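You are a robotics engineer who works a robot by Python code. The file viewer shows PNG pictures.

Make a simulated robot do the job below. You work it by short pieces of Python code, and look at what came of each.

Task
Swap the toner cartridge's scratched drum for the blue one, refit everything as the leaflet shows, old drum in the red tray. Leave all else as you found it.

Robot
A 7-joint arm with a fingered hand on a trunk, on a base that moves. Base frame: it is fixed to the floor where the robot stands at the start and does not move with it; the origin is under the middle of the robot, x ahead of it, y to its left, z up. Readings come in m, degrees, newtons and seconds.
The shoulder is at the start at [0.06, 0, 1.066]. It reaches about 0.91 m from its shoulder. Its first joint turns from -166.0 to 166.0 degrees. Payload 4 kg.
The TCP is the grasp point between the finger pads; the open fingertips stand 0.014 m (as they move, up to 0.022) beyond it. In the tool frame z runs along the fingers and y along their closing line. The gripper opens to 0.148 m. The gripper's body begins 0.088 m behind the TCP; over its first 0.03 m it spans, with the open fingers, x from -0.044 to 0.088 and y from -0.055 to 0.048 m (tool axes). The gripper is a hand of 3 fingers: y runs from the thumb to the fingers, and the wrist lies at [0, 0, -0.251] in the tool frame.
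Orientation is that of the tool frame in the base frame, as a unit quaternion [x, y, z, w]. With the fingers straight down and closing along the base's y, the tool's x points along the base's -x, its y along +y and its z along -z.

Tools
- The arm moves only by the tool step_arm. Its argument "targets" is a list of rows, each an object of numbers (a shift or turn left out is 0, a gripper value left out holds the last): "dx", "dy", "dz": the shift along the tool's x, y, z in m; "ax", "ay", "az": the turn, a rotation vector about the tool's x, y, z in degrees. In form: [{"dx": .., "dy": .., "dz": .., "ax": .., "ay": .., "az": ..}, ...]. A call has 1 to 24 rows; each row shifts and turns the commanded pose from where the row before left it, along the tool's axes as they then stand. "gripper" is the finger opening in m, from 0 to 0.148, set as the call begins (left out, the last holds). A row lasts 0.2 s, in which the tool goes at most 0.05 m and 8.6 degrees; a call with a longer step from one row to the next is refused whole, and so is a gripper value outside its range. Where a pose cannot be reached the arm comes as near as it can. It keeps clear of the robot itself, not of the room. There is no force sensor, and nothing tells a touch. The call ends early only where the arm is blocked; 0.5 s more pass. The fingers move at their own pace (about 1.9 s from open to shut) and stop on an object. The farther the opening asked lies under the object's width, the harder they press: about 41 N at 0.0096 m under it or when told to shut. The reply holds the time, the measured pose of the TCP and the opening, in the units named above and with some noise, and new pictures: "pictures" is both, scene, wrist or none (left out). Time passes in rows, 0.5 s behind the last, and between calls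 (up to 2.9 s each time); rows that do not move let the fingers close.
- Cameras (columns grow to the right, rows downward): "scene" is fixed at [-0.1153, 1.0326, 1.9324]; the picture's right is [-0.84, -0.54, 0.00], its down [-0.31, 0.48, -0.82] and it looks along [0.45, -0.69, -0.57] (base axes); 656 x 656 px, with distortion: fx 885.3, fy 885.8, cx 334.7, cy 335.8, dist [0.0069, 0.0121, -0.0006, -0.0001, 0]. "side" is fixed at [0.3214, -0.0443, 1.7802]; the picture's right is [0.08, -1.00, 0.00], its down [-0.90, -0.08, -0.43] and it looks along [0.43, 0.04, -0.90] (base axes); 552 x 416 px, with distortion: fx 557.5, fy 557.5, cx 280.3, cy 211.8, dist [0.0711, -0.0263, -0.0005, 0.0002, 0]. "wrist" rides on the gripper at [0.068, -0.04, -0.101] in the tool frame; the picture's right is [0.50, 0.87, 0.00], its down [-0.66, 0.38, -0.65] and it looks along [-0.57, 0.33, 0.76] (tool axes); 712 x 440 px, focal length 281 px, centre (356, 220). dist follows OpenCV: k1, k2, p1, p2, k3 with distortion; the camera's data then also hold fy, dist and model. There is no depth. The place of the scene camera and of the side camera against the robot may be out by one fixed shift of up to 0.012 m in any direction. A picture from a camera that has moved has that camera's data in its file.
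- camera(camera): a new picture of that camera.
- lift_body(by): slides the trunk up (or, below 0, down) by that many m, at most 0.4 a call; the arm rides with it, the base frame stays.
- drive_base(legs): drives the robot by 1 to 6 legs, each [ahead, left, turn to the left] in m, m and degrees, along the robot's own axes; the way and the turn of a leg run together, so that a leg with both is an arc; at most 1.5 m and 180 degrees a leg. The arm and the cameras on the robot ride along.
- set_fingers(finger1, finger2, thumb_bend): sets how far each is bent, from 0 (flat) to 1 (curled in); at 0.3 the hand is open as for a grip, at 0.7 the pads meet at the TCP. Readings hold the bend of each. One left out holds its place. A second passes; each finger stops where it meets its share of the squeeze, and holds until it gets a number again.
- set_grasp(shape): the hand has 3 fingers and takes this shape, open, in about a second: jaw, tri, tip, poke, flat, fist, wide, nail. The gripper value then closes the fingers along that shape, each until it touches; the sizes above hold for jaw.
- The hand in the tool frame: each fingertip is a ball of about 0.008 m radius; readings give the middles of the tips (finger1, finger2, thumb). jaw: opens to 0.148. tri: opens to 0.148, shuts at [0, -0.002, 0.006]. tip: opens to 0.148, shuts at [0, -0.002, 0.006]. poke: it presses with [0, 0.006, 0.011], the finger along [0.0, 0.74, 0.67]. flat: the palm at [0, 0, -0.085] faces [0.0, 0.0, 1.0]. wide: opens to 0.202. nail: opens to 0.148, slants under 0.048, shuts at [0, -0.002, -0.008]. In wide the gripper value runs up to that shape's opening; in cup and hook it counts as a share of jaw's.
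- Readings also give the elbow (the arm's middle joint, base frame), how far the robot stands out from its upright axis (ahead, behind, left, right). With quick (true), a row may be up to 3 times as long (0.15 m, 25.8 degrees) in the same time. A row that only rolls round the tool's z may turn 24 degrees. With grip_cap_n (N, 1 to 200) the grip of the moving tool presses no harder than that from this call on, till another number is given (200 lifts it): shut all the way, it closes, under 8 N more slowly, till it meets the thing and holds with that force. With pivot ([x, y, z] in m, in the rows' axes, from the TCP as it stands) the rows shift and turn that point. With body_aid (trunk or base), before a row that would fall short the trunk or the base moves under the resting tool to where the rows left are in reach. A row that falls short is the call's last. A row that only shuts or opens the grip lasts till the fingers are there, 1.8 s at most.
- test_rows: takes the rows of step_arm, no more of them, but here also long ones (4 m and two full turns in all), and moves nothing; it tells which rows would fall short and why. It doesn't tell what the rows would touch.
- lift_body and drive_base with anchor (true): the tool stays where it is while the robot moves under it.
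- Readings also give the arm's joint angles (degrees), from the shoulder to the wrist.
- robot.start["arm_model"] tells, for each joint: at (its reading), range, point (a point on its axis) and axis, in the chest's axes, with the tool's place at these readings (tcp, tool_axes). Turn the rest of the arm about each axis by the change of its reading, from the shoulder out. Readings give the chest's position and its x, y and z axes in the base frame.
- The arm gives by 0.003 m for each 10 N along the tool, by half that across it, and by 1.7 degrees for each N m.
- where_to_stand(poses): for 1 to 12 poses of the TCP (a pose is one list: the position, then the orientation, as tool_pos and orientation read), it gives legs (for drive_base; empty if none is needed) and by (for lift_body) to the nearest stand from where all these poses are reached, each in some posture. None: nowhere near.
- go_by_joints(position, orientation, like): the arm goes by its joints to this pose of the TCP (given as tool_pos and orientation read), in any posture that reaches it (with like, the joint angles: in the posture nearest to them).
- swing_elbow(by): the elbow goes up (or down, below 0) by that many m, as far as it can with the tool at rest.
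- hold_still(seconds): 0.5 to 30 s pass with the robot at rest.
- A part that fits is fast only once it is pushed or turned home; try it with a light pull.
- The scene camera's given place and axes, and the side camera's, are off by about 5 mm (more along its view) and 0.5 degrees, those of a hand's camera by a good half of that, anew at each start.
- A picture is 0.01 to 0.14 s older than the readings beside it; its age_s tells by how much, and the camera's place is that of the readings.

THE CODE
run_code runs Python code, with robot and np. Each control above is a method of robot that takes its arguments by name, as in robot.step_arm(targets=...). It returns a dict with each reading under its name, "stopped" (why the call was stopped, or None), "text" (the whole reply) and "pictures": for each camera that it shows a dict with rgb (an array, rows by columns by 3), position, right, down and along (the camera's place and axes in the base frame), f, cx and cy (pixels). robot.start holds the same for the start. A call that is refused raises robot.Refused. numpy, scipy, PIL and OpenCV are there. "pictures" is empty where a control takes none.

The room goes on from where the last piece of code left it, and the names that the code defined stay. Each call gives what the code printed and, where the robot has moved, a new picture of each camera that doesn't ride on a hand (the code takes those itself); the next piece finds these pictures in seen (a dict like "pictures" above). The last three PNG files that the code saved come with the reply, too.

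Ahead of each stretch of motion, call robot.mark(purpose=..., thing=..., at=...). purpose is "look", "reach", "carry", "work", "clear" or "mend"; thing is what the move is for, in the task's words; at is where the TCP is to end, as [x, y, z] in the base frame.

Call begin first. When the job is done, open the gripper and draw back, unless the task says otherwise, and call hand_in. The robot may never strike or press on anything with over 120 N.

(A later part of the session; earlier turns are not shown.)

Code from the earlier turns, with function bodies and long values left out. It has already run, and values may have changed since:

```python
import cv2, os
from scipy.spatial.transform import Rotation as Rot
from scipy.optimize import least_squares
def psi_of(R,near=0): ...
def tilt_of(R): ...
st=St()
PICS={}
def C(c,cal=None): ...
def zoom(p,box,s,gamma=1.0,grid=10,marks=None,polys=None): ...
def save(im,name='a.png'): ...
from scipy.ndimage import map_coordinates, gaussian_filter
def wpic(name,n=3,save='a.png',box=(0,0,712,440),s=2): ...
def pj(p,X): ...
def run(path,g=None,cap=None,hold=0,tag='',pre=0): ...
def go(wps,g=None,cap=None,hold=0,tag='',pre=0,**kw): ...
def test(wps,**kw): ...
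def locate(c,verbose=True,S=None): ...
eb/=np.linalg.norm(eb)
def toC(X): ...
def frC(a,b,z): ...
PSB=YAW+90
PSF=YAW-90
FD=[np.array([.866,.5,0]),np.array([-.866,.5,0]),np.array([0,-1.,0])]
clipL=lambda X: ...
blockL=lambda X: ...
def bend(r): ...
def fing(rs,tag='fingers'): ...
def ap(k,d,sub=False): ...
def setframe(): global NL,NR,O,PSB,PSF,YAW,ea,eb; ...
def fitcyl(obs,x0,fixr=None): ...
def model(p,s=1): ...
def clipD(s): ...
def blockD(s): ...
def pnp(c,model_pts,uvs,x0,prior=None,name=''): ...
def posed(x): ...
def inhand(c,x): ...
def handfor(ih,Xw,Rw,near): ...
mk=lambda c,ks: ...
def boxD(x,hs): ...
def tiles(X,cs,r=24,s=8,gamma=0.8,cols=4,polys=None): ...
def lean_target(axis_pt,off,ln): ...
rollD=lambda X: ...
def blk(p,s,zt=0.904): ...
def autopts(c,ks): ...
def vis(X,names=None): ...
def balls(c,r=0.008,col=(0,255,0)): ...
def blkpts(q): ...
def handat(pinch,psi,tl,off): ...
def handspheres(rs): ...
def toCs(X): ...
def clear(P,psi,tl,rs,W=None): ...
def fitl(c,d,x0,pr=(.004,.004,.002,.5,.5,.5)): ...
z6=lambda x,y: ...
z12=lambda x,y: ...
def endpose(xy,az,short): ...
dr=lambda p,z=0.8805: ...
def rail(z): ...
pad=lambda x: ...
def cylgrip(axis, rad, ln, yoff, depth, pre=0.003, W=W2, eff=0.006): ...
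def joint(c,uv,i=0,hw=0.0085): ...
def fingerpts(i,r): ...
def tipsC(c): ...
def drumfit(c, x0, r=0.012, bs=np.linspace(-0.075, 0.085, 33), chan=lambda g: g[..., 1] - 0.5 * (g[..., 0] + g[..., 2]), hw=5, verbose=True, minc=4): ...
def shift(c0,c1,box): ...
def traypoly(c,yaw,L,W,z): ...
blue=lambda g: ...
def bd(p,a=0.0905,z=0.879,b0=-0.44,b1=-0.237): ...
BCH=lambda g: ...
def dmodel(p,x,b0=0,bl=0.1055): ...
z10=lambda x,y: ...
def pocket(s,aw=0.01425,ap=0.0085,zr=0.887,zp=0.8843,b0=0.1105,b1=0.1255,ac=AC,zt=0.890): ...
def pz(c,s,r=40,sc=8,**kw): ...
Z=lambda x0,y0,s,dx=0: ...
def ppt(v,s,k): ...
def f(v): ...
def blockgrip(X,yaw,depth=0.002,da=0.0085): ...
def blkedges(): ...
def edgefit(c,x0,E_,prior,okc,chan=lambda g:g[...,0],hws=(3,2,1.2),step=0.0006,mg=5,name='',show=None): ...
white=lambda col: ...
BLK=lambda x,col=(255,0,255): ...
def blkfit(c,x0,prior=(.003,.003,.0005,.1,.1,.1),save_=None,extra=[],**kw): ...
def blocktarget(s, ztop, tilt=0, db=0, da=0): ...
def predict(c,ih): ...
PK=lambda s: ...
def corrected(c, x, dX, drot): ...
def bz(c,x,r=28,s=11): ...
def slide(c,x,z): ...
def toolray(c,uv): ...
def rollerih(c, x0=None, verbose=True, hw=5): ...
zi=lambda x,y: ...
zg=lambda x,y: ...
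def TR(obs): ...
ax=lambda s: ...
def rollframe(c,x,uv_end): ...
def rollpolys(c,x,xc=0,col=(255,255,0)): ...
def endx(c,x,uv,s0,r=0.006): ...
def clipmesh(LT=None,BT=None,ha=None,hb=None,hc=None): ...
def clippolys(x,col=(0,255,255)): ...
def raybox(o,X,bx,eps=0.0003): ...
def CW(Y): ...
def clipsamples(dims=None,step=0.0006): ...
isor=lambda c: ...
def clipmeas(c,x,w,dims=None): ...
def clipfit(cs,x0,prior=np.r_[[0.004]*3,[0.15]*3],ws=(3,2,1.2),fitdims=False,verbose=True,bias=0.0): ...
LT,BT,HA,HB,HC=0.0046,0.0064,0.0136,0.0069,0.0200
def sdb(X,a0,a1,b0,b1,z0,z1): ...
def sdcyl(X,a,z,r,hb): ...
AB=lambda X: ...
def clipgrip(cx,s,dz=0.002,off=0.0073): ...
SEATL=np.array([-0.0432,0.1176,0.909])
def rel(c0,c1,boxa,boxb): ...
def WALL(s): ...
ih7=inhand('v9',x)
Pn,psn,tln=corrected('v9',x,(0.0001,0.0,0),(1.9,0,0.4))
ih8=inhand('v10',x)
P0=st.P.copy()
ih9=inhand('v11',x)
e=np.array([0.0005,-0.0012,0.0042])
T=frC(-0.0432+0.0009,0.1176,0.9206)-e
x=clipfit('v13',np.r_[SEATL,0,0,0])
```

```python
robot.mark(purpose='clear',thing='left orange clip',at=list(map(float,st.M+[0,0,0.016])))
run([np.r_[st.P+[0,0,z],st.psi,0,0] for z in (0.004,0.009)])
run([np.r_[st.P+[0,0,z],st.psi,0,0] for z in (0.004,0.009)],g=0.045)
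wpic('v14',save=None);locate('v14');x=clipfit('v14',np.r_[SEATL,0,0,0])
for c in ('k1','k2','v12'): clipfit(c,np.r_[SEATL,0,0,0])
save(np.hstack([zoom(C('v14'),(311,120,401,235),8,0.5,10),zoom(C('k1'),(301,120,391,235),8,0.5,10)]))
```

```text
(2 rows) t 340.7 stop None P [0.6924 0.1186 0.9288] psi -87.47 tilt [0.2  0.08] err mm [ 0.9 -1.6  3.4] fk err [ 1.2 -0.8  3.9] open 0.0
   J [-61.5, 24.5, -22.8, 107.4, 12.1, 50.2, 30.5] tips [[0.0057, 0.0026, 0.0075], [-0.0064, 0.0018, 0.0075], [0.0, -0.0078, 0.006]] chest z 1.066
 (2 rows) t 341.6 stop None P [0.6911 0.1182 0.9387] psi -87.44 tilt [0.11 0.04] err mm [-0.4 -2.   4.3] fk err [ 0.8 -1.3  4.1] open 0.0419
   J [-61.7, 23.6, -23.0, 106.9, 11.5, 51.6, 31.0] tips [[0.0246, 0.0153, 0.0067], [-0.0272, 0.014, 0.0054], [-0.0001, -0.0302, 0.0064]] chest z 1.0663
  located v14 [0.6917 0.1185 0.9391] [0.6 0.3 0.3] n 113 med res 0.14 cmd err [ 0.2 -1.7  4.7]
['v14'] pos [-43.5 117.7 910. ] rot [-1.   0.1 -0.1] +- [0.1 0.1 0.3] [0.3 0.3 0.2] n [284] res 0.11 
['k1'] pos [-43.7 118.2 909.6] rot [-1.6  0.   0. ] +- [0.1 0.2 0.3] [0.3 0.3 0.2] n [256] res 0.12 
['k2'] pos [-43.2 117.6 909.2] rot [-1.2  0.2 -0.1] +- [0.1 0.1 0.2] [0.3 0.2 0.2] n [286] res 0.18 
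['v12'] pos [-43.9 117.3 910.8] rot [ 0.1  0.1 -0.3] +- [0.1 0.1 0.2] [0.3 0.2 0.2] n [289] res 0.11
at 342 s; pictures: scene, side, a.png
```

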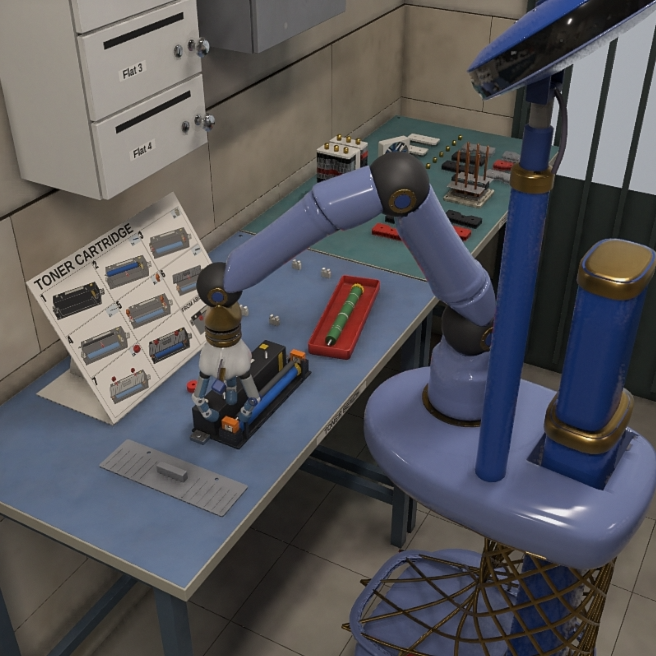

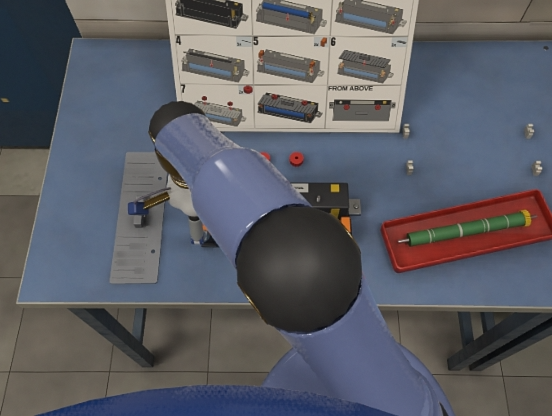

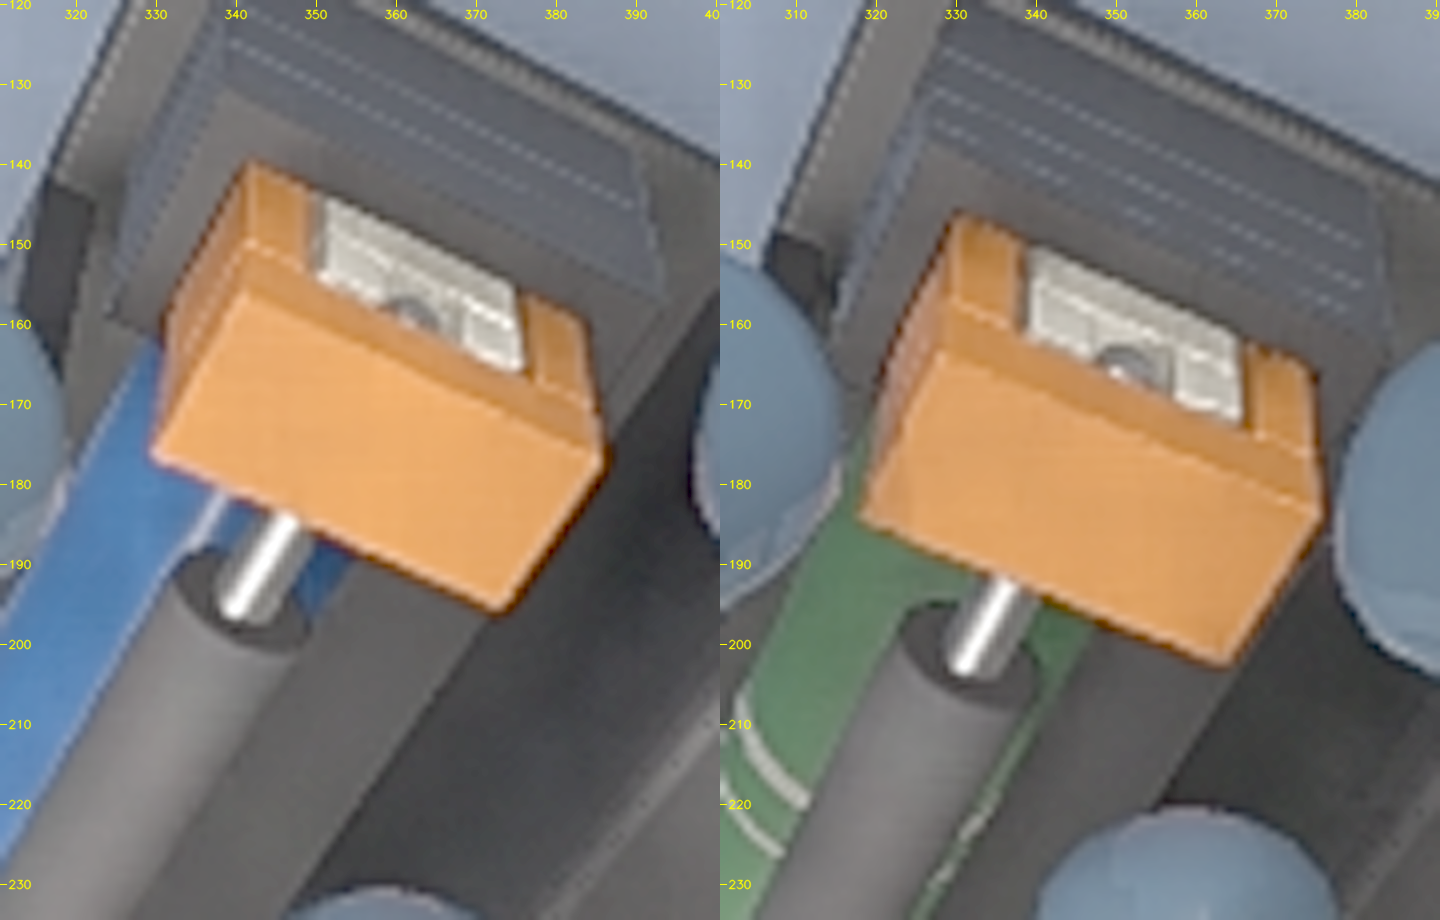

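```python
import matplotlib
matplotlib.use('Agg')
```

```text
Traceback (most recent call last):
  File "code229", line 1, in <module>
    import matplotlib
ModuleNotFoundError: No module named 'matplotlib'
at 342 s; pictures: none, as the robot has not moved
```

```python
def rect(c,b,a0,a1,z0,z1,res=0.0001,gamma=0.6):
    A,Zz=np.meshgrid(np.arange(a0,a1,res),np.arange(z1,z0,-res));U=pj(C(c),CW(np.c_[A.ravel(),np.full(A.size,b),Zz.ravel()])).reshape(*A.shape,2).astype(np.float32)
    im=cv2.remap(PICS[c]['rgb'],U[...,0],U[...,1],cv2.INTER_CUBIC);return np.clip(255*(im/255.)**gamma,0,255).astype(np.uint8)
def heights(c,b,ac):
    im=rect(c,b,ac-0.016,ac+0.016,0.885,0.916,gamma=1).astype(float);z=0.916-np.arange(im.shape[0])*0.0001
    pr=gaussian_filter(im[:,95:125].mean(1),(3,0));leg=gaussian_filter(im[:,35:60].mean(1),(3,0))
    def edge(p,lo,hi,sg): 
        d=np.gradient(p)*sg;m=(z>lo)&(z<hi);return z[m][d[m].argmax()]
    rim=edge(pr[:,2],0.887,0.8945,-1);bridge=edge(pr[:,2],0.899,0.908,1);top=edge(pr[:,0],0.9065,0.914,-1);legb=edge(leg[:,0],0.887,0.8945,-1)
    print(c,'rim %.1f legbottom %.1f bridge-rim %.1f top-rim %.1f'%(rim*1e3,legb*1e3,(bridge-rim)*1e3,(top-rim)*1e3))
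ims=[]
for c in ('k1','k2','v7','v12','v13','v14'):
    heights(c,0.1246,-0.0432);im=rect(c,0.1246,-0.0592,-0.0272,0.885,0.916);cv2.putText(im,c,(5,20),0,0.6,(255,255,255),1);ims.append(im)
for c in ('r0','r1','u6','u7','u9','u10'):
    heights(c,-0.1112,-0.044);im=rect(c,-0.1112,-0.060,-0.028,0.885,0.916);cv2.putText(im,c,(5,20),0,0.6,(255,255,255),1);ims.append(im)
ims=[i[:308,:318] for i in ims]
save(np.vstack([np.hstack(ims[i:i+3]) for i in range(0,12,3)]))
```

```text
k1 rim 889.6 legbottom 889.7 bridge-rim 11.9 top-rim 19.1
k2 rim 890.4 legbottom 890.5 bridge-rim 11.6 top-rim 19.0
v7 rim 890.5 legbottom 890.5 bridge-rim 12.5 top-rim 19.2
v12 rim 891.2 legbottom 891.3 bridge-rim 11.4 top-rim 20.2
v13 rim 891.1 legbottom 891.5 bridge-rim 12.6 top-rim 18.1
v14 rim 890.5 legbottom 890.9 bridge-rim 12.0 top-rim 19.2
r0 rim 889.9 legbottom 890.4 bridge-rim 12.7 top-rim 19.4
r1 rim 889.9 legbottom 890.0 bridge-rim 12.5 top-rim 19.1
u6 rim 890.1 legbottom 890.3 bridge-rim 14.4 top-rim 20.8
u7 rim 890.3 legbottom 890.4 bridge-rim 12.4 top-rim 19.3
u9 rim 890.1 legbottom 890.3 bridge-rim 12.4 top-rim 19.1
u10 rim 890.1 legbottom 890.2 bridge-rim 12.8 top-rim 19.2
at 342 s; pictures: a.png
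```

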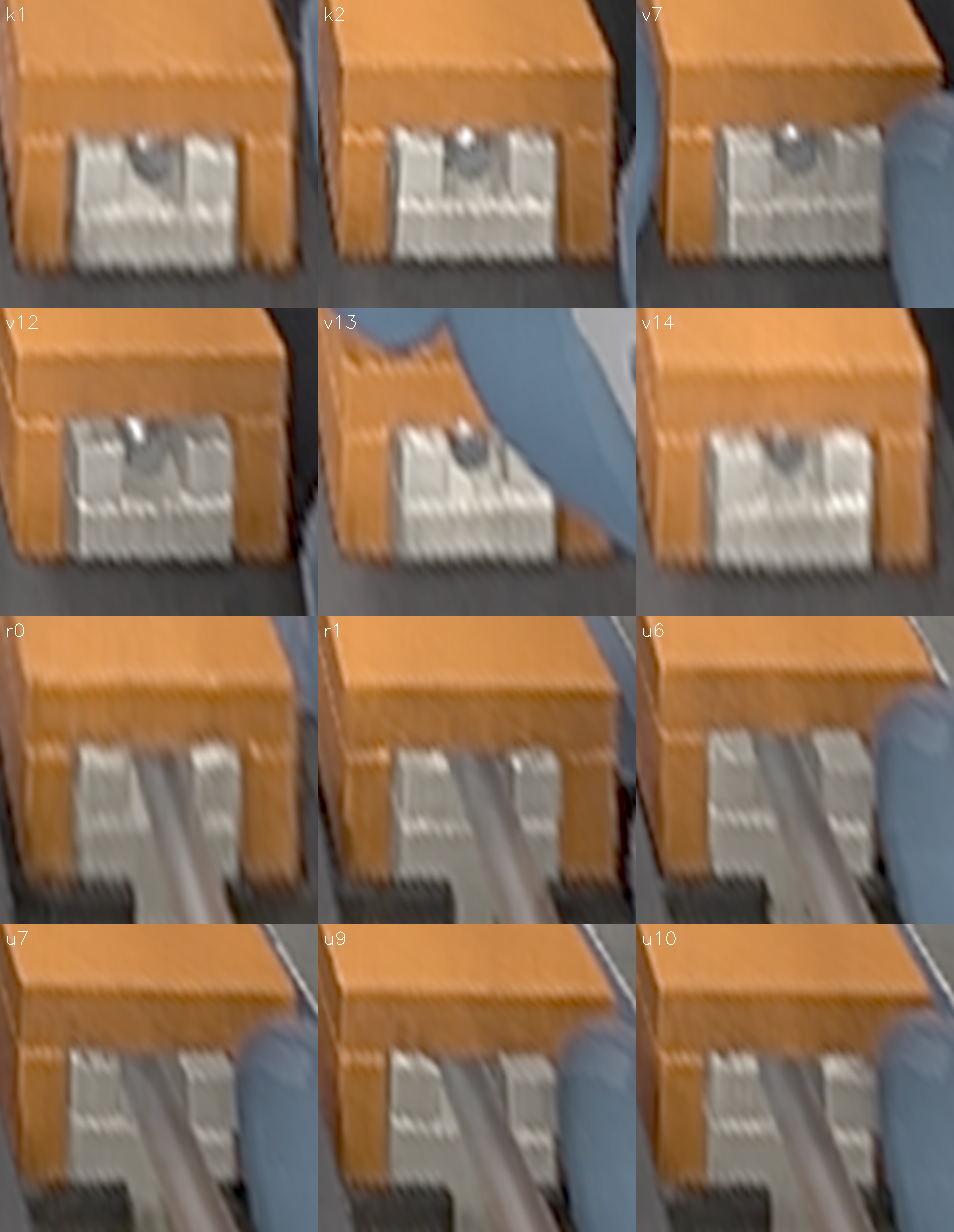

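```python
for c in ('c0','c1','c2','c3'):
    q=PICS[c];print(c,(toC(q['P'])*1000).round(1),q['P'].round(4),'psi %.1f'%psi_of(q['R'],90),tilt_of(q['R']).round(1),(q['tips']*1000).round(1).tolist(),q['opening'])
save(np.vstack([np.hstack([PICS[c]['rgb'] for c in cs]) for cs in (('c0','c1'),('c2','c3'))]),'a.png')
save(np.vstack([np.hstack([PICS[c]['rgb'] for c in cs]) for cs in (('f0','f1'),('j0','b11'))]),'b.png')
print([v for v in vis(np.array([0.719,0.247,0.87])) if v[1]<0.5])
```

```text
c0 [-32.9  -0.6 931.7] [0.7108 0.0019 0.9317] psi 94.5 [-0.1 -0.1] [[27.5, 17.3, 6.4], [-29.4, 17.2, 6.3], [0.4, -32.8, 5.8]] 0.0509
c1 [-33.3  -0.3 931.7] [0.7104 0.0022 0.9317] psi 94.6 [-0.1 -0.1] [[13.9, 7.9, 5.9], [-9.2, 6.7, 6.0], [0.1, -18.8, 6.0]] 0.0181
c2 [-32.   -0.2 955.3] [0.7116 0.0024 0.9553] psi 94.5 [-0.1 -0.1] [[6.7, 6.2, 2.9], [-4.5, 6.9, 3.4], [0.1, -18.3, 5.7]] 0.0163
c3 [ -4.9 249.9 880.4] [0.7188 0.2538 0.8804] psi 4.7 [0. 0.] [[6.7, 6.2, 2.9], [-4.0, 5.8, 3.9], [0.4, -17.6, 4.3]] 0.0163
[('w4', 0.404), ('w5', 0.391), ('n0', 0.392), ('n2', 0.422), ('n3', 0.402), ('n4', 0.392), ('n5', 0.392), ('n6', 0.393), ('m1', 0.44), ('m2', 0.431), ('m3', 0.442), ('l0', 0.273), ('l1', 0.26), ('l2', 0.261), ('l3', 0.257), ('l4', 0.26), ('l5', 0.257), ('l6', 0.261), ('l7', 0.258), ('l8', 0.271), ('l9', 0.342), ('c0', 0.354), ('c1', 0.354), ('c2', 0.365), ('c3', 0.136), ('k0', 0.273), ('f0', 0.16), ('f1', 0.17), ('f2', 0.149), ('f3', 0.133), ('f4', 0.135), ('f5', 0.143), ('f6', 0.127), ('f7', 0.124), ('j0', 0.164), ('j1', 0.147), ('j2', 0.153)]
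at 342 s; pictures: a.png, b.png
```

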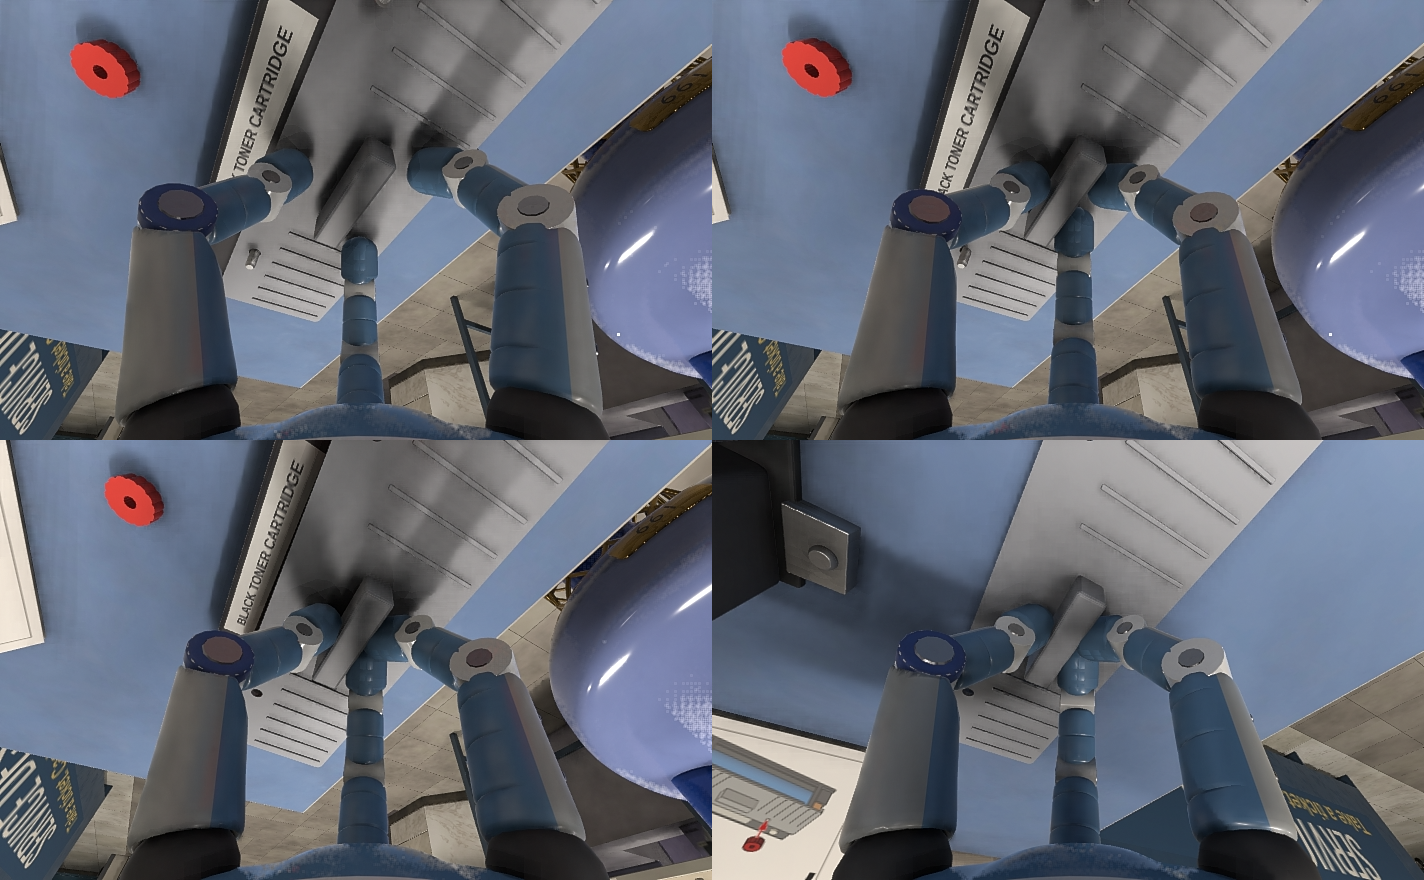

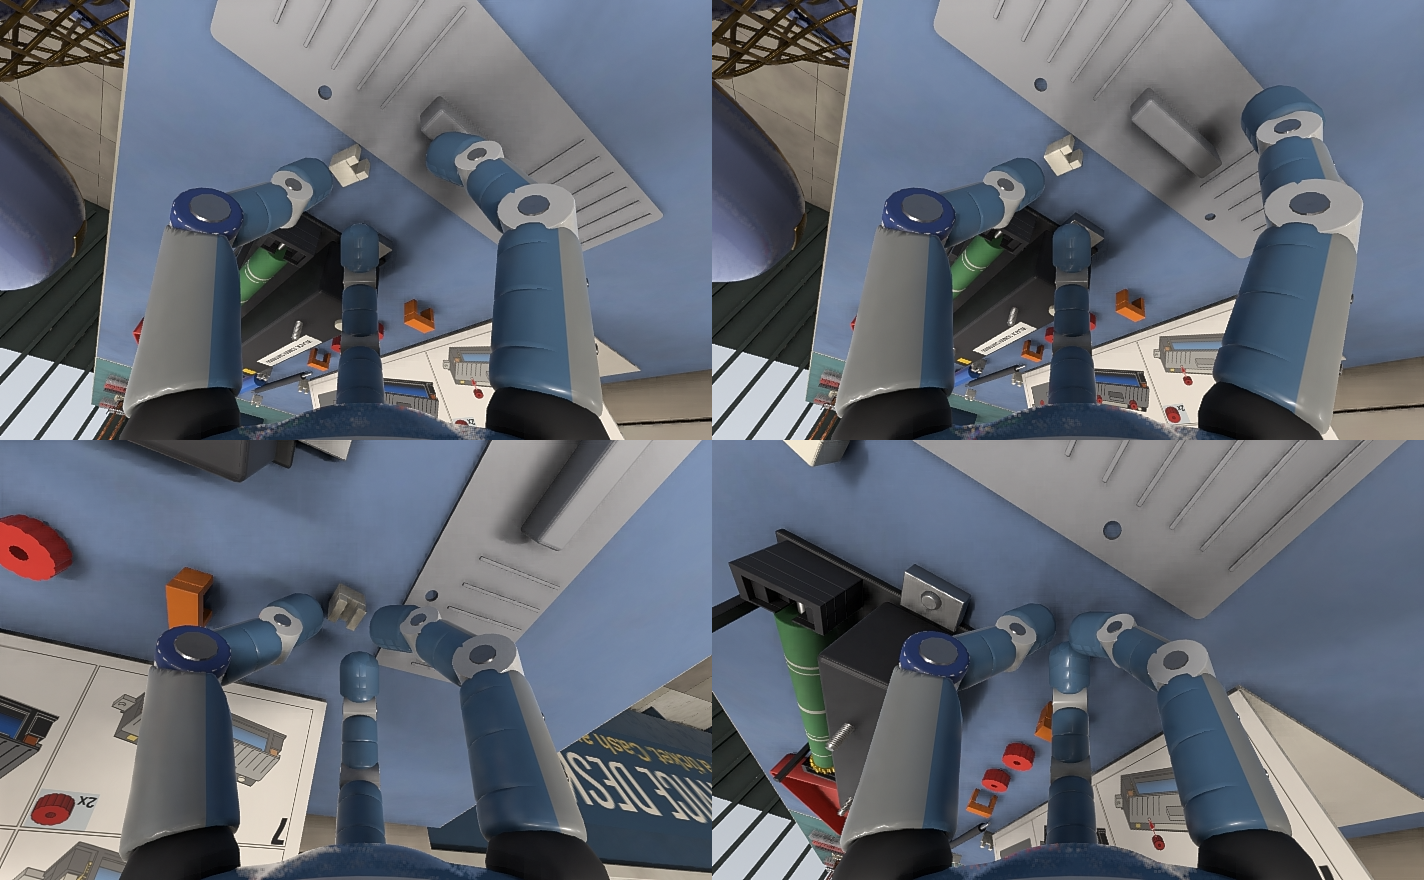

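```python
for c in ('c0','c1','c2'): locate(c)
def topview(c,x,res=0.0002,a=(-0.047,0.047),b=(-0.138,0.138),gamma=1.0,z=0):
    B,A=np.meshgrid(np.arange(b[1],b[0],-res),np.arange(a[1],a[0],-res));Y=Rot.from_rotvec(x[3:]).apply(np.c_[A.ravel(),B.ravel(),np.full(A.size,z)])+x[:3]
    W=CW(Y);p=C(c);U=pj(p,W);U[((W-p['position'])@p['along'])<0.01]=-100;U=U.reshape(*A.shape,2).astype(np.float32)
    im=cv2.remap(PICS[c]['rgb'],U[...,0],U[...,1],cv2.INTER_CUBIC);im=np.clip(255*(im/255.)**gamma,0,255).astype(np.uint8)
    for bb in np.arange(-0.13,0.131,0.01): X=int((b[1]-bb)/res);cv2.line(im,(X,0),(X,6),(255,255,0),1);cv2.putText(im,'%d'%round(bb*1000),(X-10,18),0,0.35,(255,255,0),1)
    for aa in np.arange(-0.04,0.041,0.01): Yy=int((a[1]-aa)/res);cv2.line(im,(0,Yy),(6,Yy),(255,255,0),1);cv2.putText(im,'%d'%round(aa*1000),(8,Yy+4),0,0.35,(255,255,0),1)
    return im
XS=np.array([-0.028,0,0.9145,0,0,0.])
XB=np.r_[toC(np.array([0.719,0.247,0.863])),0,0,np.radians(-89)];print(XB)
save(np.vstack([topview('c0',XS),topview('l8',XS)]),'a.png')
save(np.vstack([topview('f0',XB),topview('f1',XB)]),'b.png')
save(np.vstack([topview('c3',XB),topview('b11',XB)]),'c.png')
```

```text
located c0 [0.711  0.002  0.9325] [0.7 0.  0.7] n 47 med res 0.1 cmd err [-0.8 -1.4  2.5]
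  located c1 [0.7105 0.0023 0.9326] [0.7 0.1 0.6] n 53 med res 0.1 cmd err [-1.3 -1.1  2.6]
  located c2 [0.7117 0.0021 0.9555] [-0.  -0.5 -0.1] n 74 med res 0.11 cmd err [-0.1 -1.3  1.5]
[-0.0053  0.2431  0.863   0.      0.     -1.5533]
at 342 s; pictures: a.png, b.png, c.png
```

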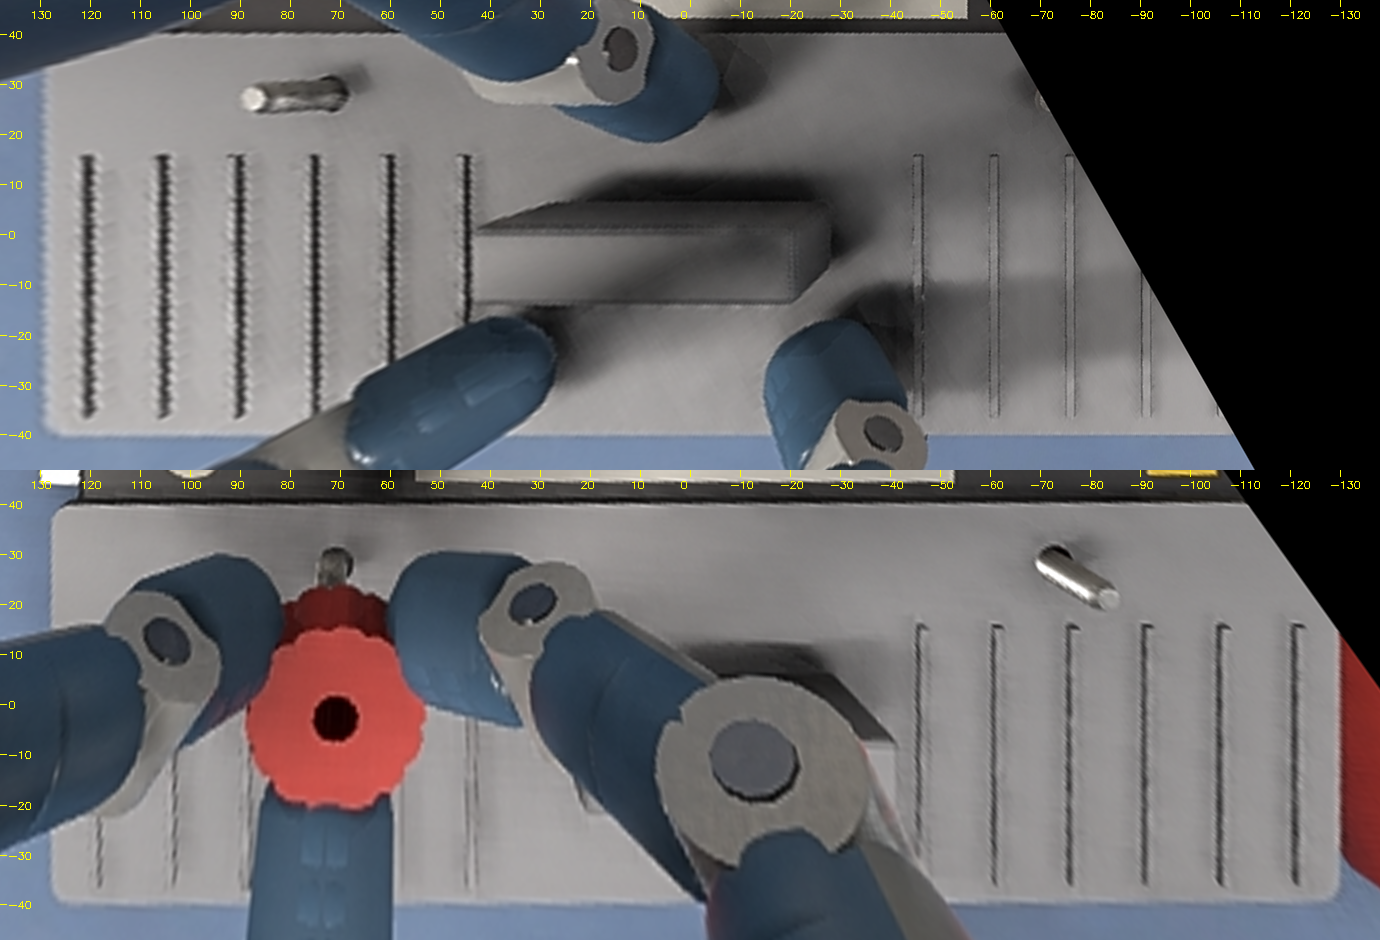

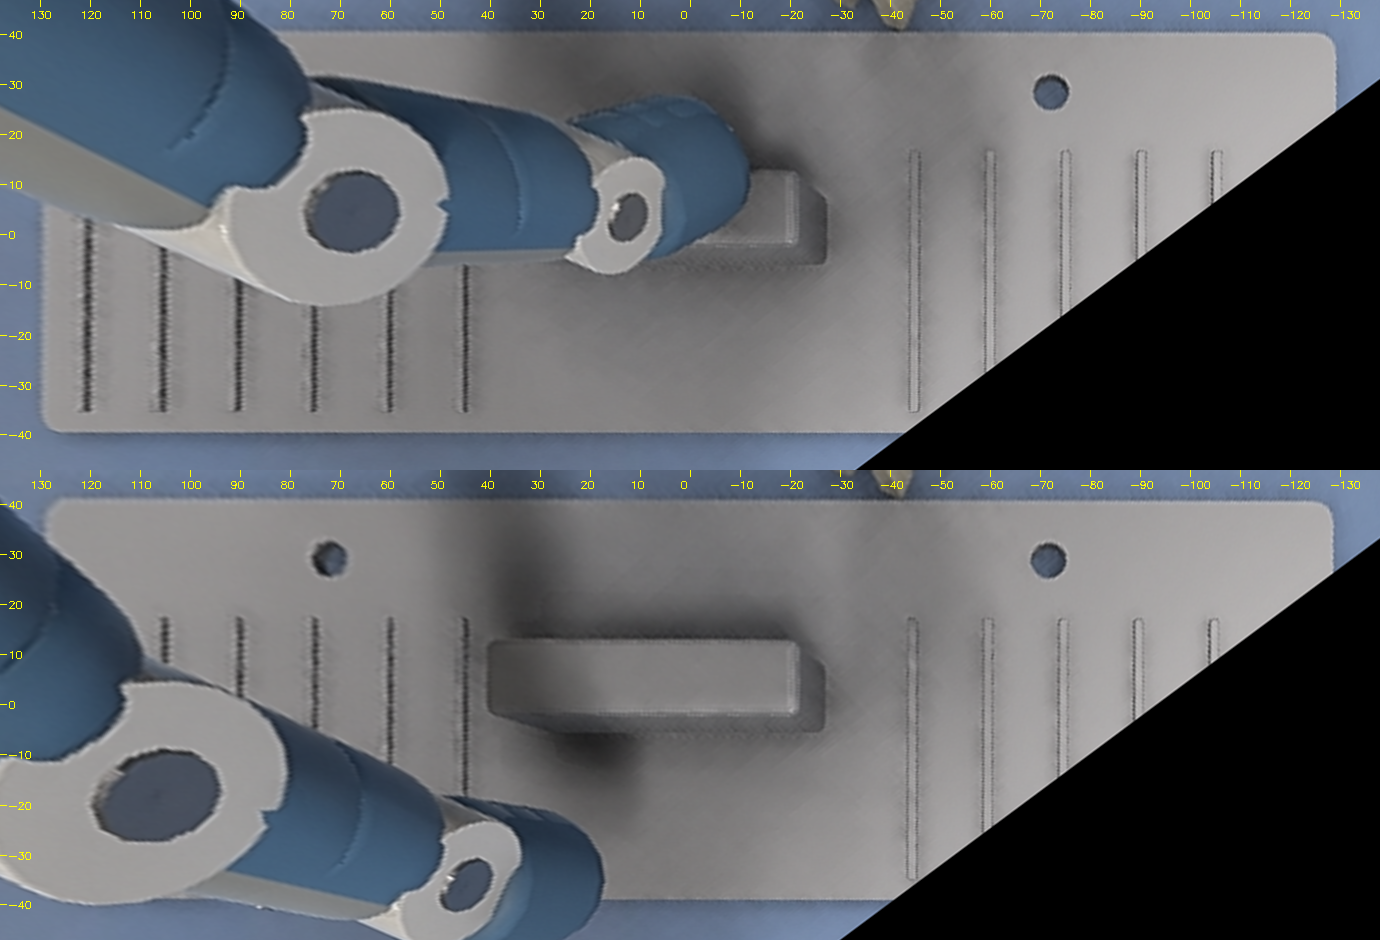

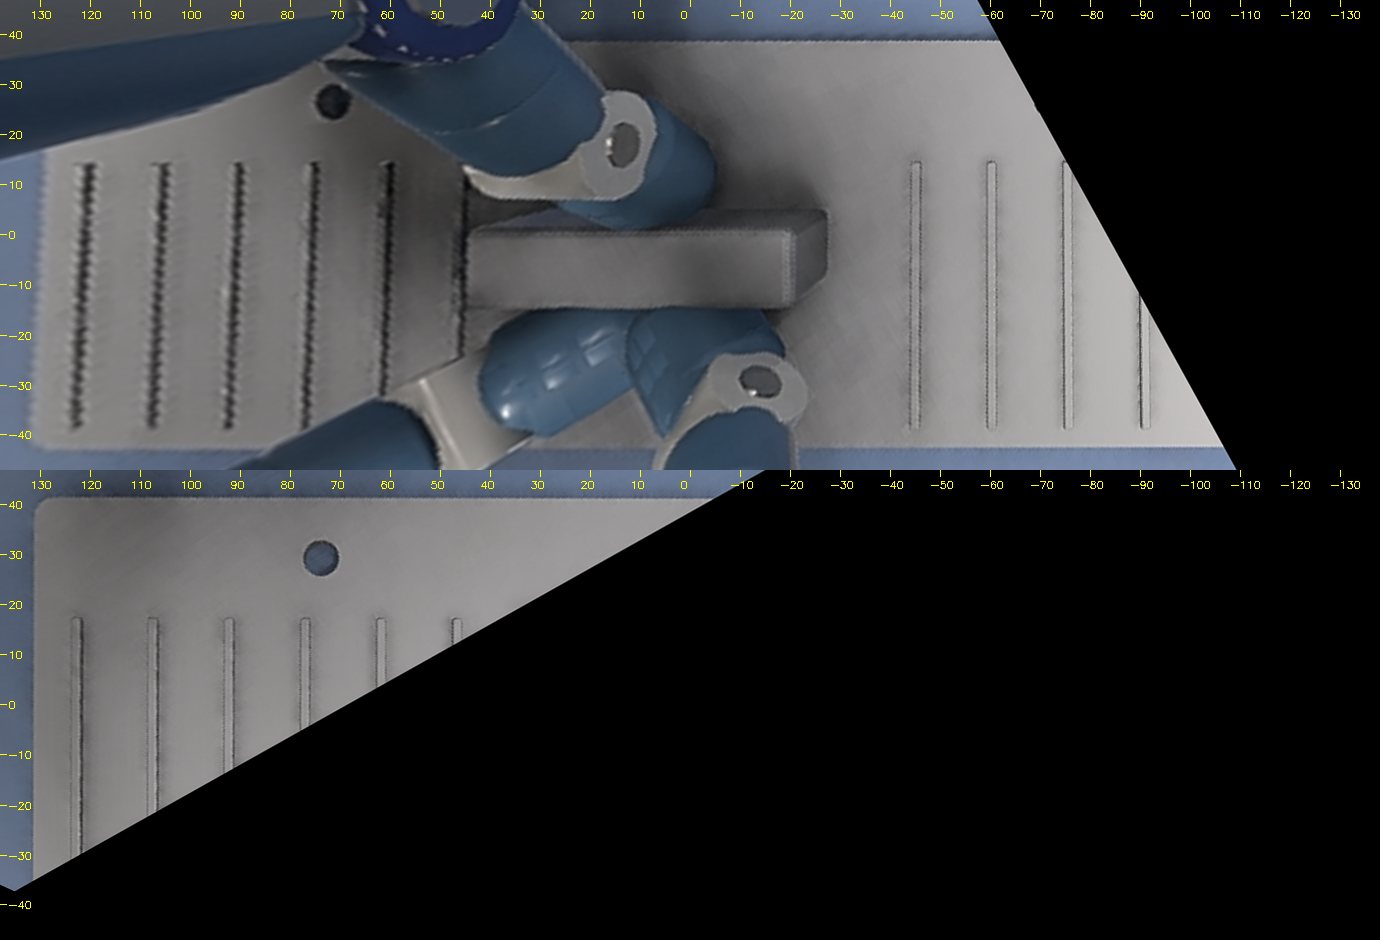

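```python
def covsamples():
    S=[]
    for a in (0.040,-0.040):
        for b in np.arange(-0.122,0.1221,0.003): S.append(((a,b,0),(0,1,0),0))
    for b in (0.129,-0.129):
        for a in np.arange(-0.034,0.0341,0.003): S.append(((a,b,0),(1,0,0),0))
    for k in range(6):
        for b in (0.045+0.015*k-0.0008,-(0.045+0.015*k)+0.001):
            for a in np.arange(-0.033,0.0141,0.004): S.append(((a,b,0.0004),(1,0,0),1))
    return np.array([s[0] for s in S]),np.array([s[1] for s in S],float),np.array([s[2] for s in S])
CVX,CVT,CVK=covsamples()
def handmask(c,U,extra=2):
    q=PICS[c];p=C(c);rs=[q['tips'][i]@FD[i] for i in range(3)];S,rad=handspheres(rs);W=q['P']+S@q['R'].T;n=3*21
    W,rad=W[:n],rad[:n]+0.002;D=np.linalg.norm(W-p['position'],axis=1);dz=(W-p['position'])@p['along'];ok=dz>0.01;uv=pj(p,W[ok]);rp=rad[ok]*281*D[ok]/dz[ok]**2+extra
    return (np.linalg.norm(U[:,None]-uv[None],axis=2)<rp[None]).any(1)
def covfit(c,x0,prior=np.r_[[0.004]*3,[0.05]*3],ws=(4,2.5,1.5),show=None,verbose=True):
    p=C(c);rgb=PICS[c]['rgb'].astype(np.float32);x0=np.array(x0,float);x=x0.copy();R0=Rot.from_rotvec(x0[3:])
    y=np.r_[x0[:3],0,0,0];P_=lambda y,M:pj(p,CW((Rot.from_rotvec(y[3:])*R0).apply(M)+y[:3]))
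    for w in ws:
        U=P_(y,CVX);t=P_(y,CVX+CVT*1e-4)-U;t/=np.linalg.norm(t,axis=1,keepdims=True);n=np.c_[-t[:,1],t[:,0]]
        oo=np.arange(-w-2,w+2.01,0.1);V=0
        for s in (-2,-1,0,1,2): Z_=(U[:,None]+s*t[:,None]+oo[None,:,None]*n[:,None]).astype(np.float32);V=V+cv2.remap(rgb,Z_[...,0],Z_[...,1],cv2.INTER_CUBIC)/5
        V=gaussian_filter(V,(0,5,0));g=np.gradient(V,axis=1)*10;dv=np.where(CVK[:,None]==0,np.linalg.norm(g,axis=2),np.gradient(g.mean(2),axis=1)*10);i=20+dv[:,20:-20].argmax(1);k=np.arange(len(i))
        ok=(dv[k,i]>5)&(i>20)&(i<len(oo)-21)&(U[:,0]>5)&(U[:,0]<706)&(U[:,1]>5)&(U[:,1]<400)&~handmask(c,U)&(((CW((Rot.from_rotvec(y[3:])*R0).apply(CVX)+y[:3])-p['position'])@p['along'])>0.03);M=U+oo[i][:,None]*n
        r=least_squares(lambda y:np.r_[((P_(y,CVX[ok])-M[ok])*n[ok]).sum(1)/0.4,(y-np.r_[x0[:3],0,0,0])/prior],y,x_scale=[1e-3]*3+[.01]*3,loss='cauchy');y=r.x
    x=np.r_[y[:3],(Rot.from_rotvec(y[3:])*R0).as_rotvec()];sd=np.sqrt(np.diag(np.linalg.inv(r.jac.T@r.jac)))
    if verbose: print(c,'cover',(x[:3]*1000).round(1),np.degrees(x[3:]).round(2),'+-',(sd[:3]*1000).round(2),np.degrees(sd[3:]).round(2),'n',ok[CVK==0].sum(),ok[CVK==1].sum(),'res',np.median(np.abs(r.fun[:-6]*.4)).round(2),'holes',[(toC(posed(x)(0.028,s*0.072,-0.003))*1000).round(1).tolist() for s in (1,-1)])
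    if show: save(zoom(p,(156,0,656,380),2.5,0.8,50,marks=[(m,(0,255,0)) for m in M[ok]]),show)
    return x
x_c0=covfit('c0',XS,show='a.png');x_c1=covfit('c1',XS)
x_c2=covfit('c2',predict('c2',inhand('c1',x_c1)),ws=(6,4,2.5,1.5))
x_c3=covfit('c3',predict('c3',inhand('c2',x_c2)),ws=(6,4,2.5,1.5))
for c in ('f0','f1','f2','j0'): covfit(c,XB,prior=np.r_[0.004,0.004,0.0005,0.002,0.002,0.05])
for c,xx in (('c1',x_c1),('c2',x_c2),('c3',x_c3)): i_=inhand(c,xx);print(i_[0]*1000,np.degrees(Rot.from_matrix(i_[1]@inhand('c1',x_c1)[1].T).as_rotvec()))
```

```text
c0 cover [-27.6  -0.9 915.5] [-0.03 -0.45  0.07] +- [0.04 0.03 0.08] [0.04 0.15 0.04] n 82 104 res 0.1 holes [[0.4, 71.1, 912.7], [0.6, -72.9, 912.8]]
c1 cover [-27.   -0.9 915.4] [-0.04 -0.5  -0.09] +- [0.03 0.03 0.08] [0.04 0.16 0.04] n 79 100 res 0.1 holes [[1.1, 71.1, 912.6], [0.9, -72.9, 912.7]]
c2 cover [-26.5  -1.3 939.2] [0.63 3.3  1.19] +- [0.04 0.03 0.08] [0.04 0.17 0.04] n 77 97 res 0.1 holes [[-0.2, 71.3, 935.5], [2.7, -72.6, 933.8]]
c3 cover [ -5.8 244.2 864.1] [  1.28   1.33 -88.82] +- [0.03 0.04 0.08] [0.17 0.03 0.04] n 77 98 res 0.1 holes [[66.8, 217.8, 860.3], [-77.2, 214.8, 860.3]]
f0 cover [ -5.4 242.5 863.5] [  0.22   0.18 -89.05] +- [0.04 0.02 0.07] [0.13 0.05 0.02] n 127 43 res 0.0 holes [[67.1, 215.7, 860.4], [-76.9, 213.3, 860.3]]
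f1 cover [ -4.8 241.9 863. ] [  0.09   0.07 -89.12] +- [0.04 0.04 0.12] [0.21 0.07 0.04] n 99 46 res 0.01 holes [[67.6, 215.0, 860.0], [-76.4, 212.8, 860.0]]
f2 cover [ -5.  242.6 863.7] [  0.46   0.38 -89.13] +- [0.03 0.03 0.12] [0.21 0.06 0.04] n 101 44 res 0.01 holes [[67.4, 215.7, 860.5], [-76.6, 213.5, 860.3]]
j0 cover [ -5.3 242.4 862.7] [ -0.06   0.02 -89.14] +- [0.06 0.13 0.18] [0.09 0.09 0.09] n 69 36 res 0.01 holes [[67.1, 215.5, 859.6], [-76.9, 213.3, 859.7]]
[ 0.6375 -6.0911 17.1983] [0. 0. 0.]
[ 0.7147 -5.4435 16.2666] [-3.7788 -0.6782 -1.3105]
[ 0.9129 -5.7046 16.217 ] [-2.2434  0.1253 -1.0691]
at 342 s; pictures: a.png
```

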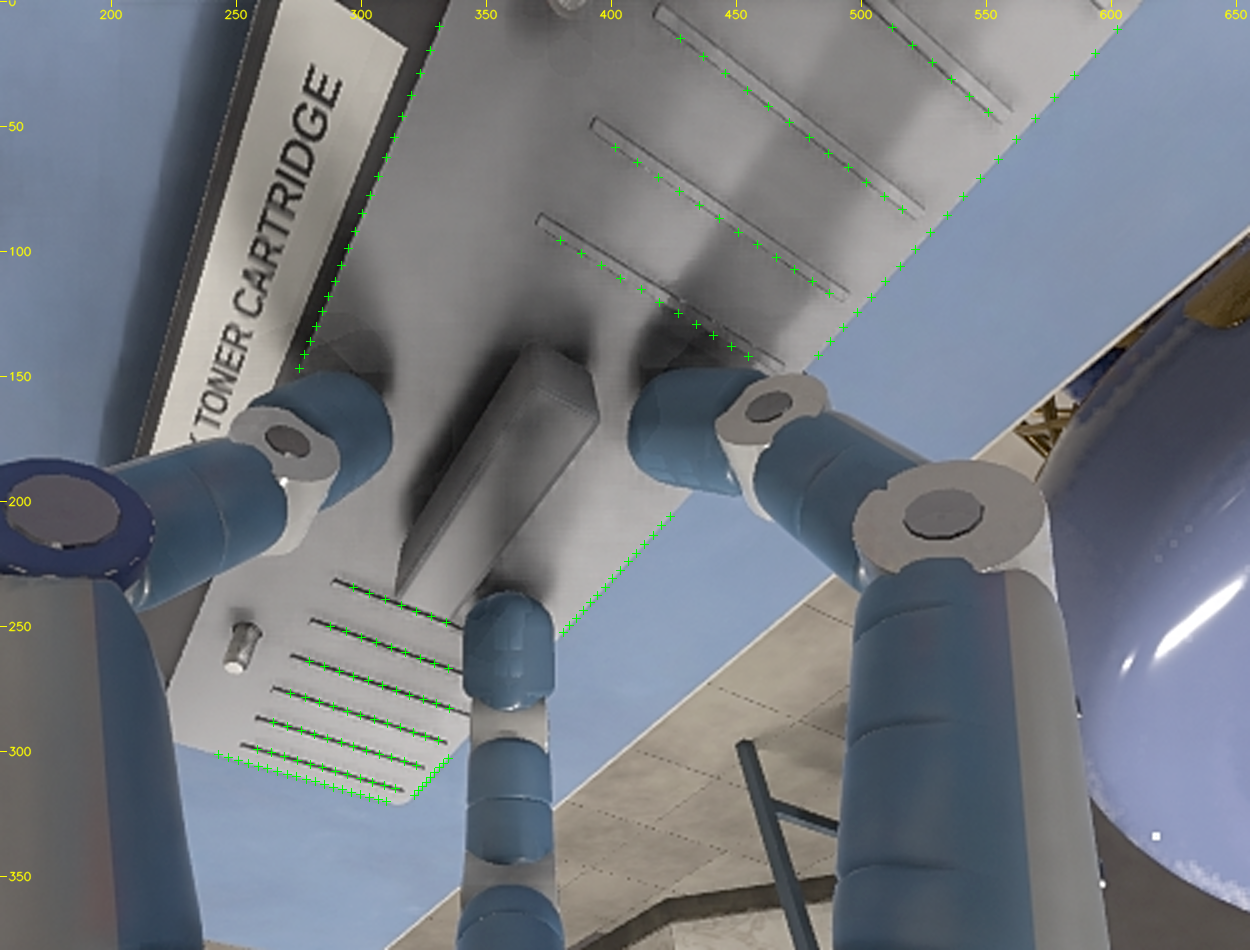

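```python
XB=np.r_[-0.0051,0.2424,0.8632,0,0,np.radians(-89.1)]
def covgrip(x,dz=0.0182,off=-0.0006): return posed(x)(off,0,dz),PSB+np.degrees(x[5])
G,psG=covgrip(XB*[1,1,1,0,0,1]);print(G,psG)
robot.mark(purpose='reach',thing='cover',at=list(map(float,G)))
e=np.array([0.0003,-0.001,0.003])
wps=[(st.P+[0,0,0.018]+eb*0.02,st.psi+14),(G-e+[0,0,0.06]-eb*0.01,psG-14),(G-e+[0,0,0.024],psG)]
test(wps)
go(wps,g=0.044,cap=14,v=0.03)
wpic('y0');xb0=covfit('y0',XB+[0,0,0.0005,0,0,0])
```

```text
[0.7192 0.247  0.8814] 5.448628171935255
every row is in reach
fingertips at the last pose, as now bent (base frame): [[0.692, 0.26, 0.9], [0.743, 0.264, 0.9], [0.722, 0.217, 0.9]]
 (13 rows) t 344.6 stop None P [0.7187 0.2469 0.9066] psi 5.87 tilt [-0.    0.32] err mm [-0.1 -1.1  4.2] fk err [ 0.3 -0.4  4.1] open 0.0432
   J [-51.3, 41.8, -0.8, 79.3, 0.9, 58.7, -45.5] tips [[0.0255, 0.0146, 0.0063], [-0.0259, 0.0147, 0.0059], [-0.0001, -0.0302, 0.0064]] chest z 1.0665
y0 cover [ -6.  243.  862.8] [ -0.18  -0.16 -89.15] +- [0.03 0.04 0.09] [0.16 0.04 0.04] n 89 105 res 0.1 holes [[66.4, 216.1, 859.9], [-77.6, 214.0, 859.9]]
at 345 s; pictures: scene, side, a.png
```

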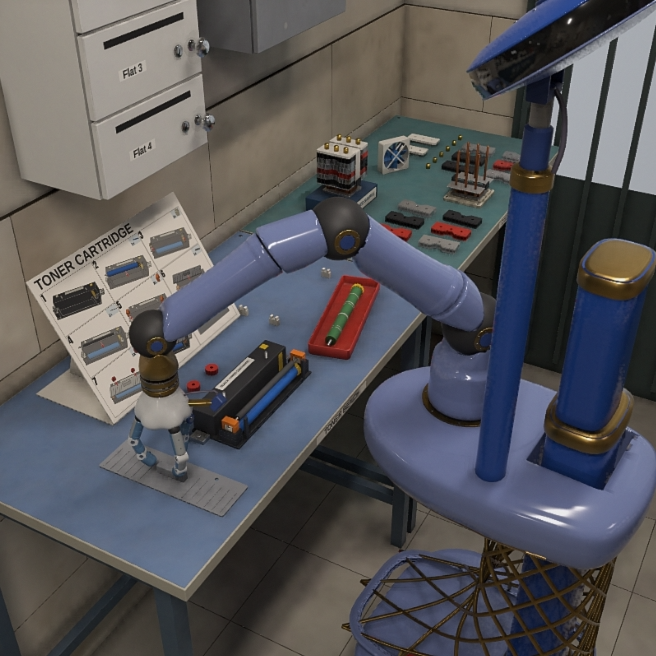

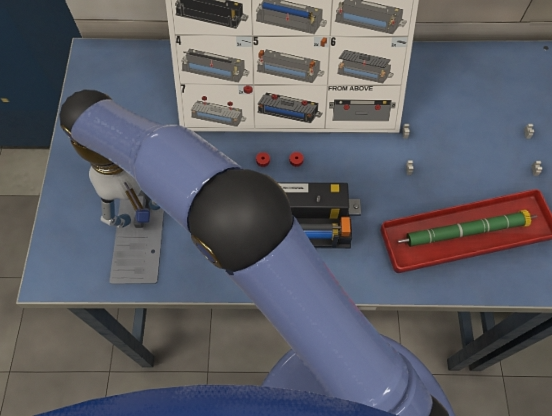

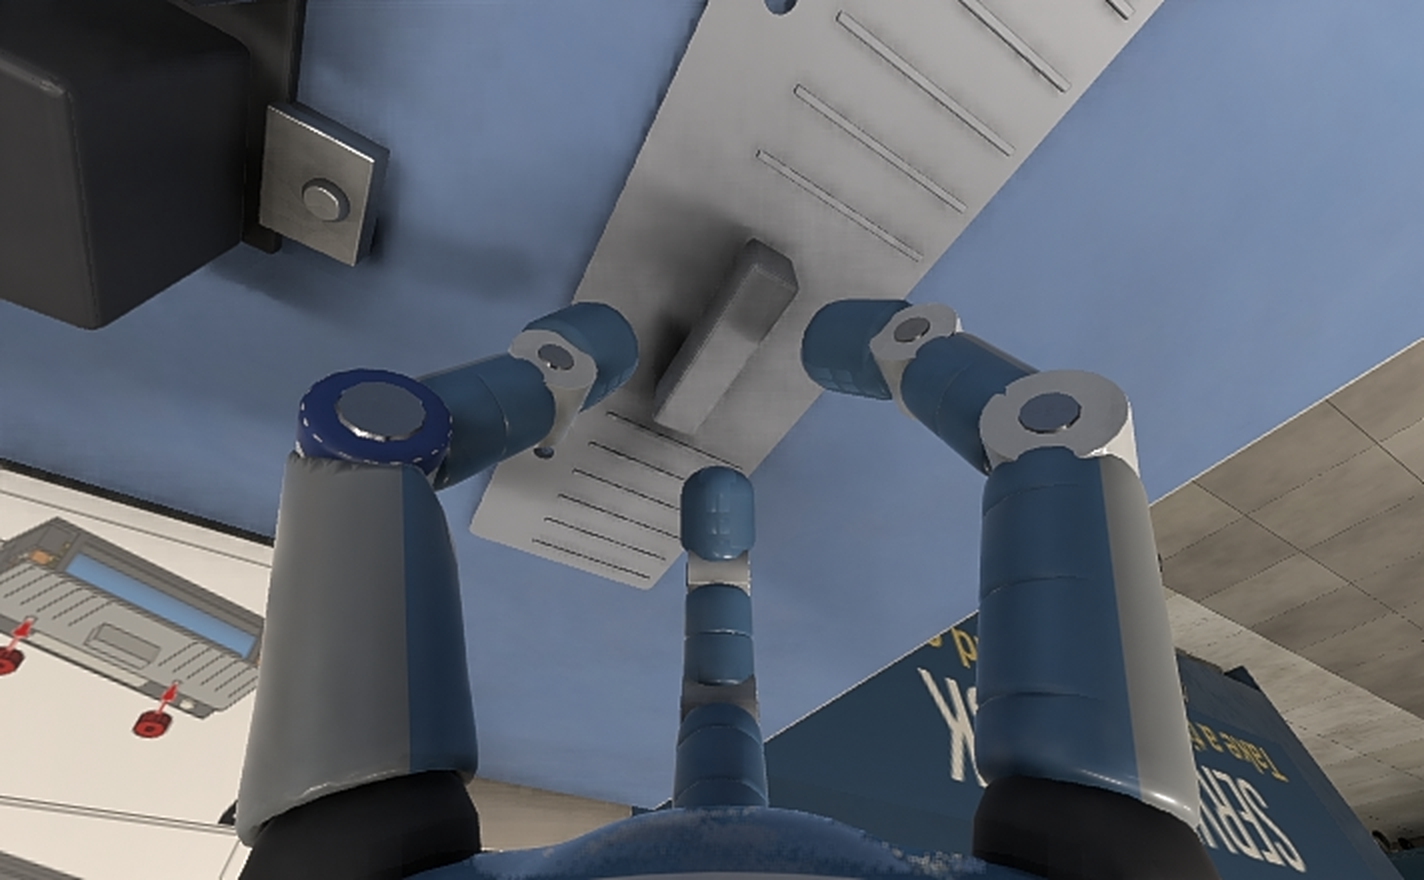

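```python
xg=np.r_[-0.0054,0.2428,0.863,0,0,np.radians(-89.15)]
G,psG=covgrip(xg);err=st.M-st.P;dps=psi_of(st.MR,st.psi)-st.psi
fing([0.035,0.035,0.0185])
go([(G-err,psG-dps,0.01)])
wpic('y1',save=None);x=covfit('y1',xb0);print(inhand('y1',x)[0]*1000)
save(zoom(C('y1'),(236,110,496,310),4,0.8,20))
```

```text
fingers t 345.5 stop None P [0.7192 0.2468 0.907 ] psi 5.65 tilt [-0.    0.35] err mm [ 0.3 -1.1  4.6] fk err [ 0.6 -1.5  4.1] open 0.0335
   J [-51.3, 41.7, -0.9, 79.5, 0.9, 58.6, -45.4] tips [[0.0315, 0.0174, 0.0066], [-0.0315, 0.0186, 0.0063], [0.0002, -0.0197, 0.0059]] chest z 1.0664
   bend [0.55, 0.55, 0.64] r [35.979 36.579 19.7  ] asked [35.  35.  18.5]
 (4 rows) t 346.8 stop None P [0.719  0.2469 0.8809] psi 5.24 tilt [0.02 0.32] err mm [ 0.  -1.5  3.9] fk err [ 0.6 -0.7  4.4] open 0.0335
   J [-51.3, 43.9, -0.8, 80.3, 0.9, 55.6, -44.8] tips [[0.0315, 0.0174, 0.0066], [-0.0315, 0.0186, 0.0063], [0.0002, -0.0197, 0.0059]] chest z 1.0664
y1 cover [ -5.2 242.4 862.5] [ -0.25  -0.26 -89.08] +- [0.02 0.04 0.07] [0.14 0.04 0.04] n 83 101 res 0.1 holes [[67.2, 215.6, 859.7], [-76.8, 213.2, 859.7]]
[-0.0682 -0.6449 18.3552]
at 347 s; pictures: scene, side, a.png
```

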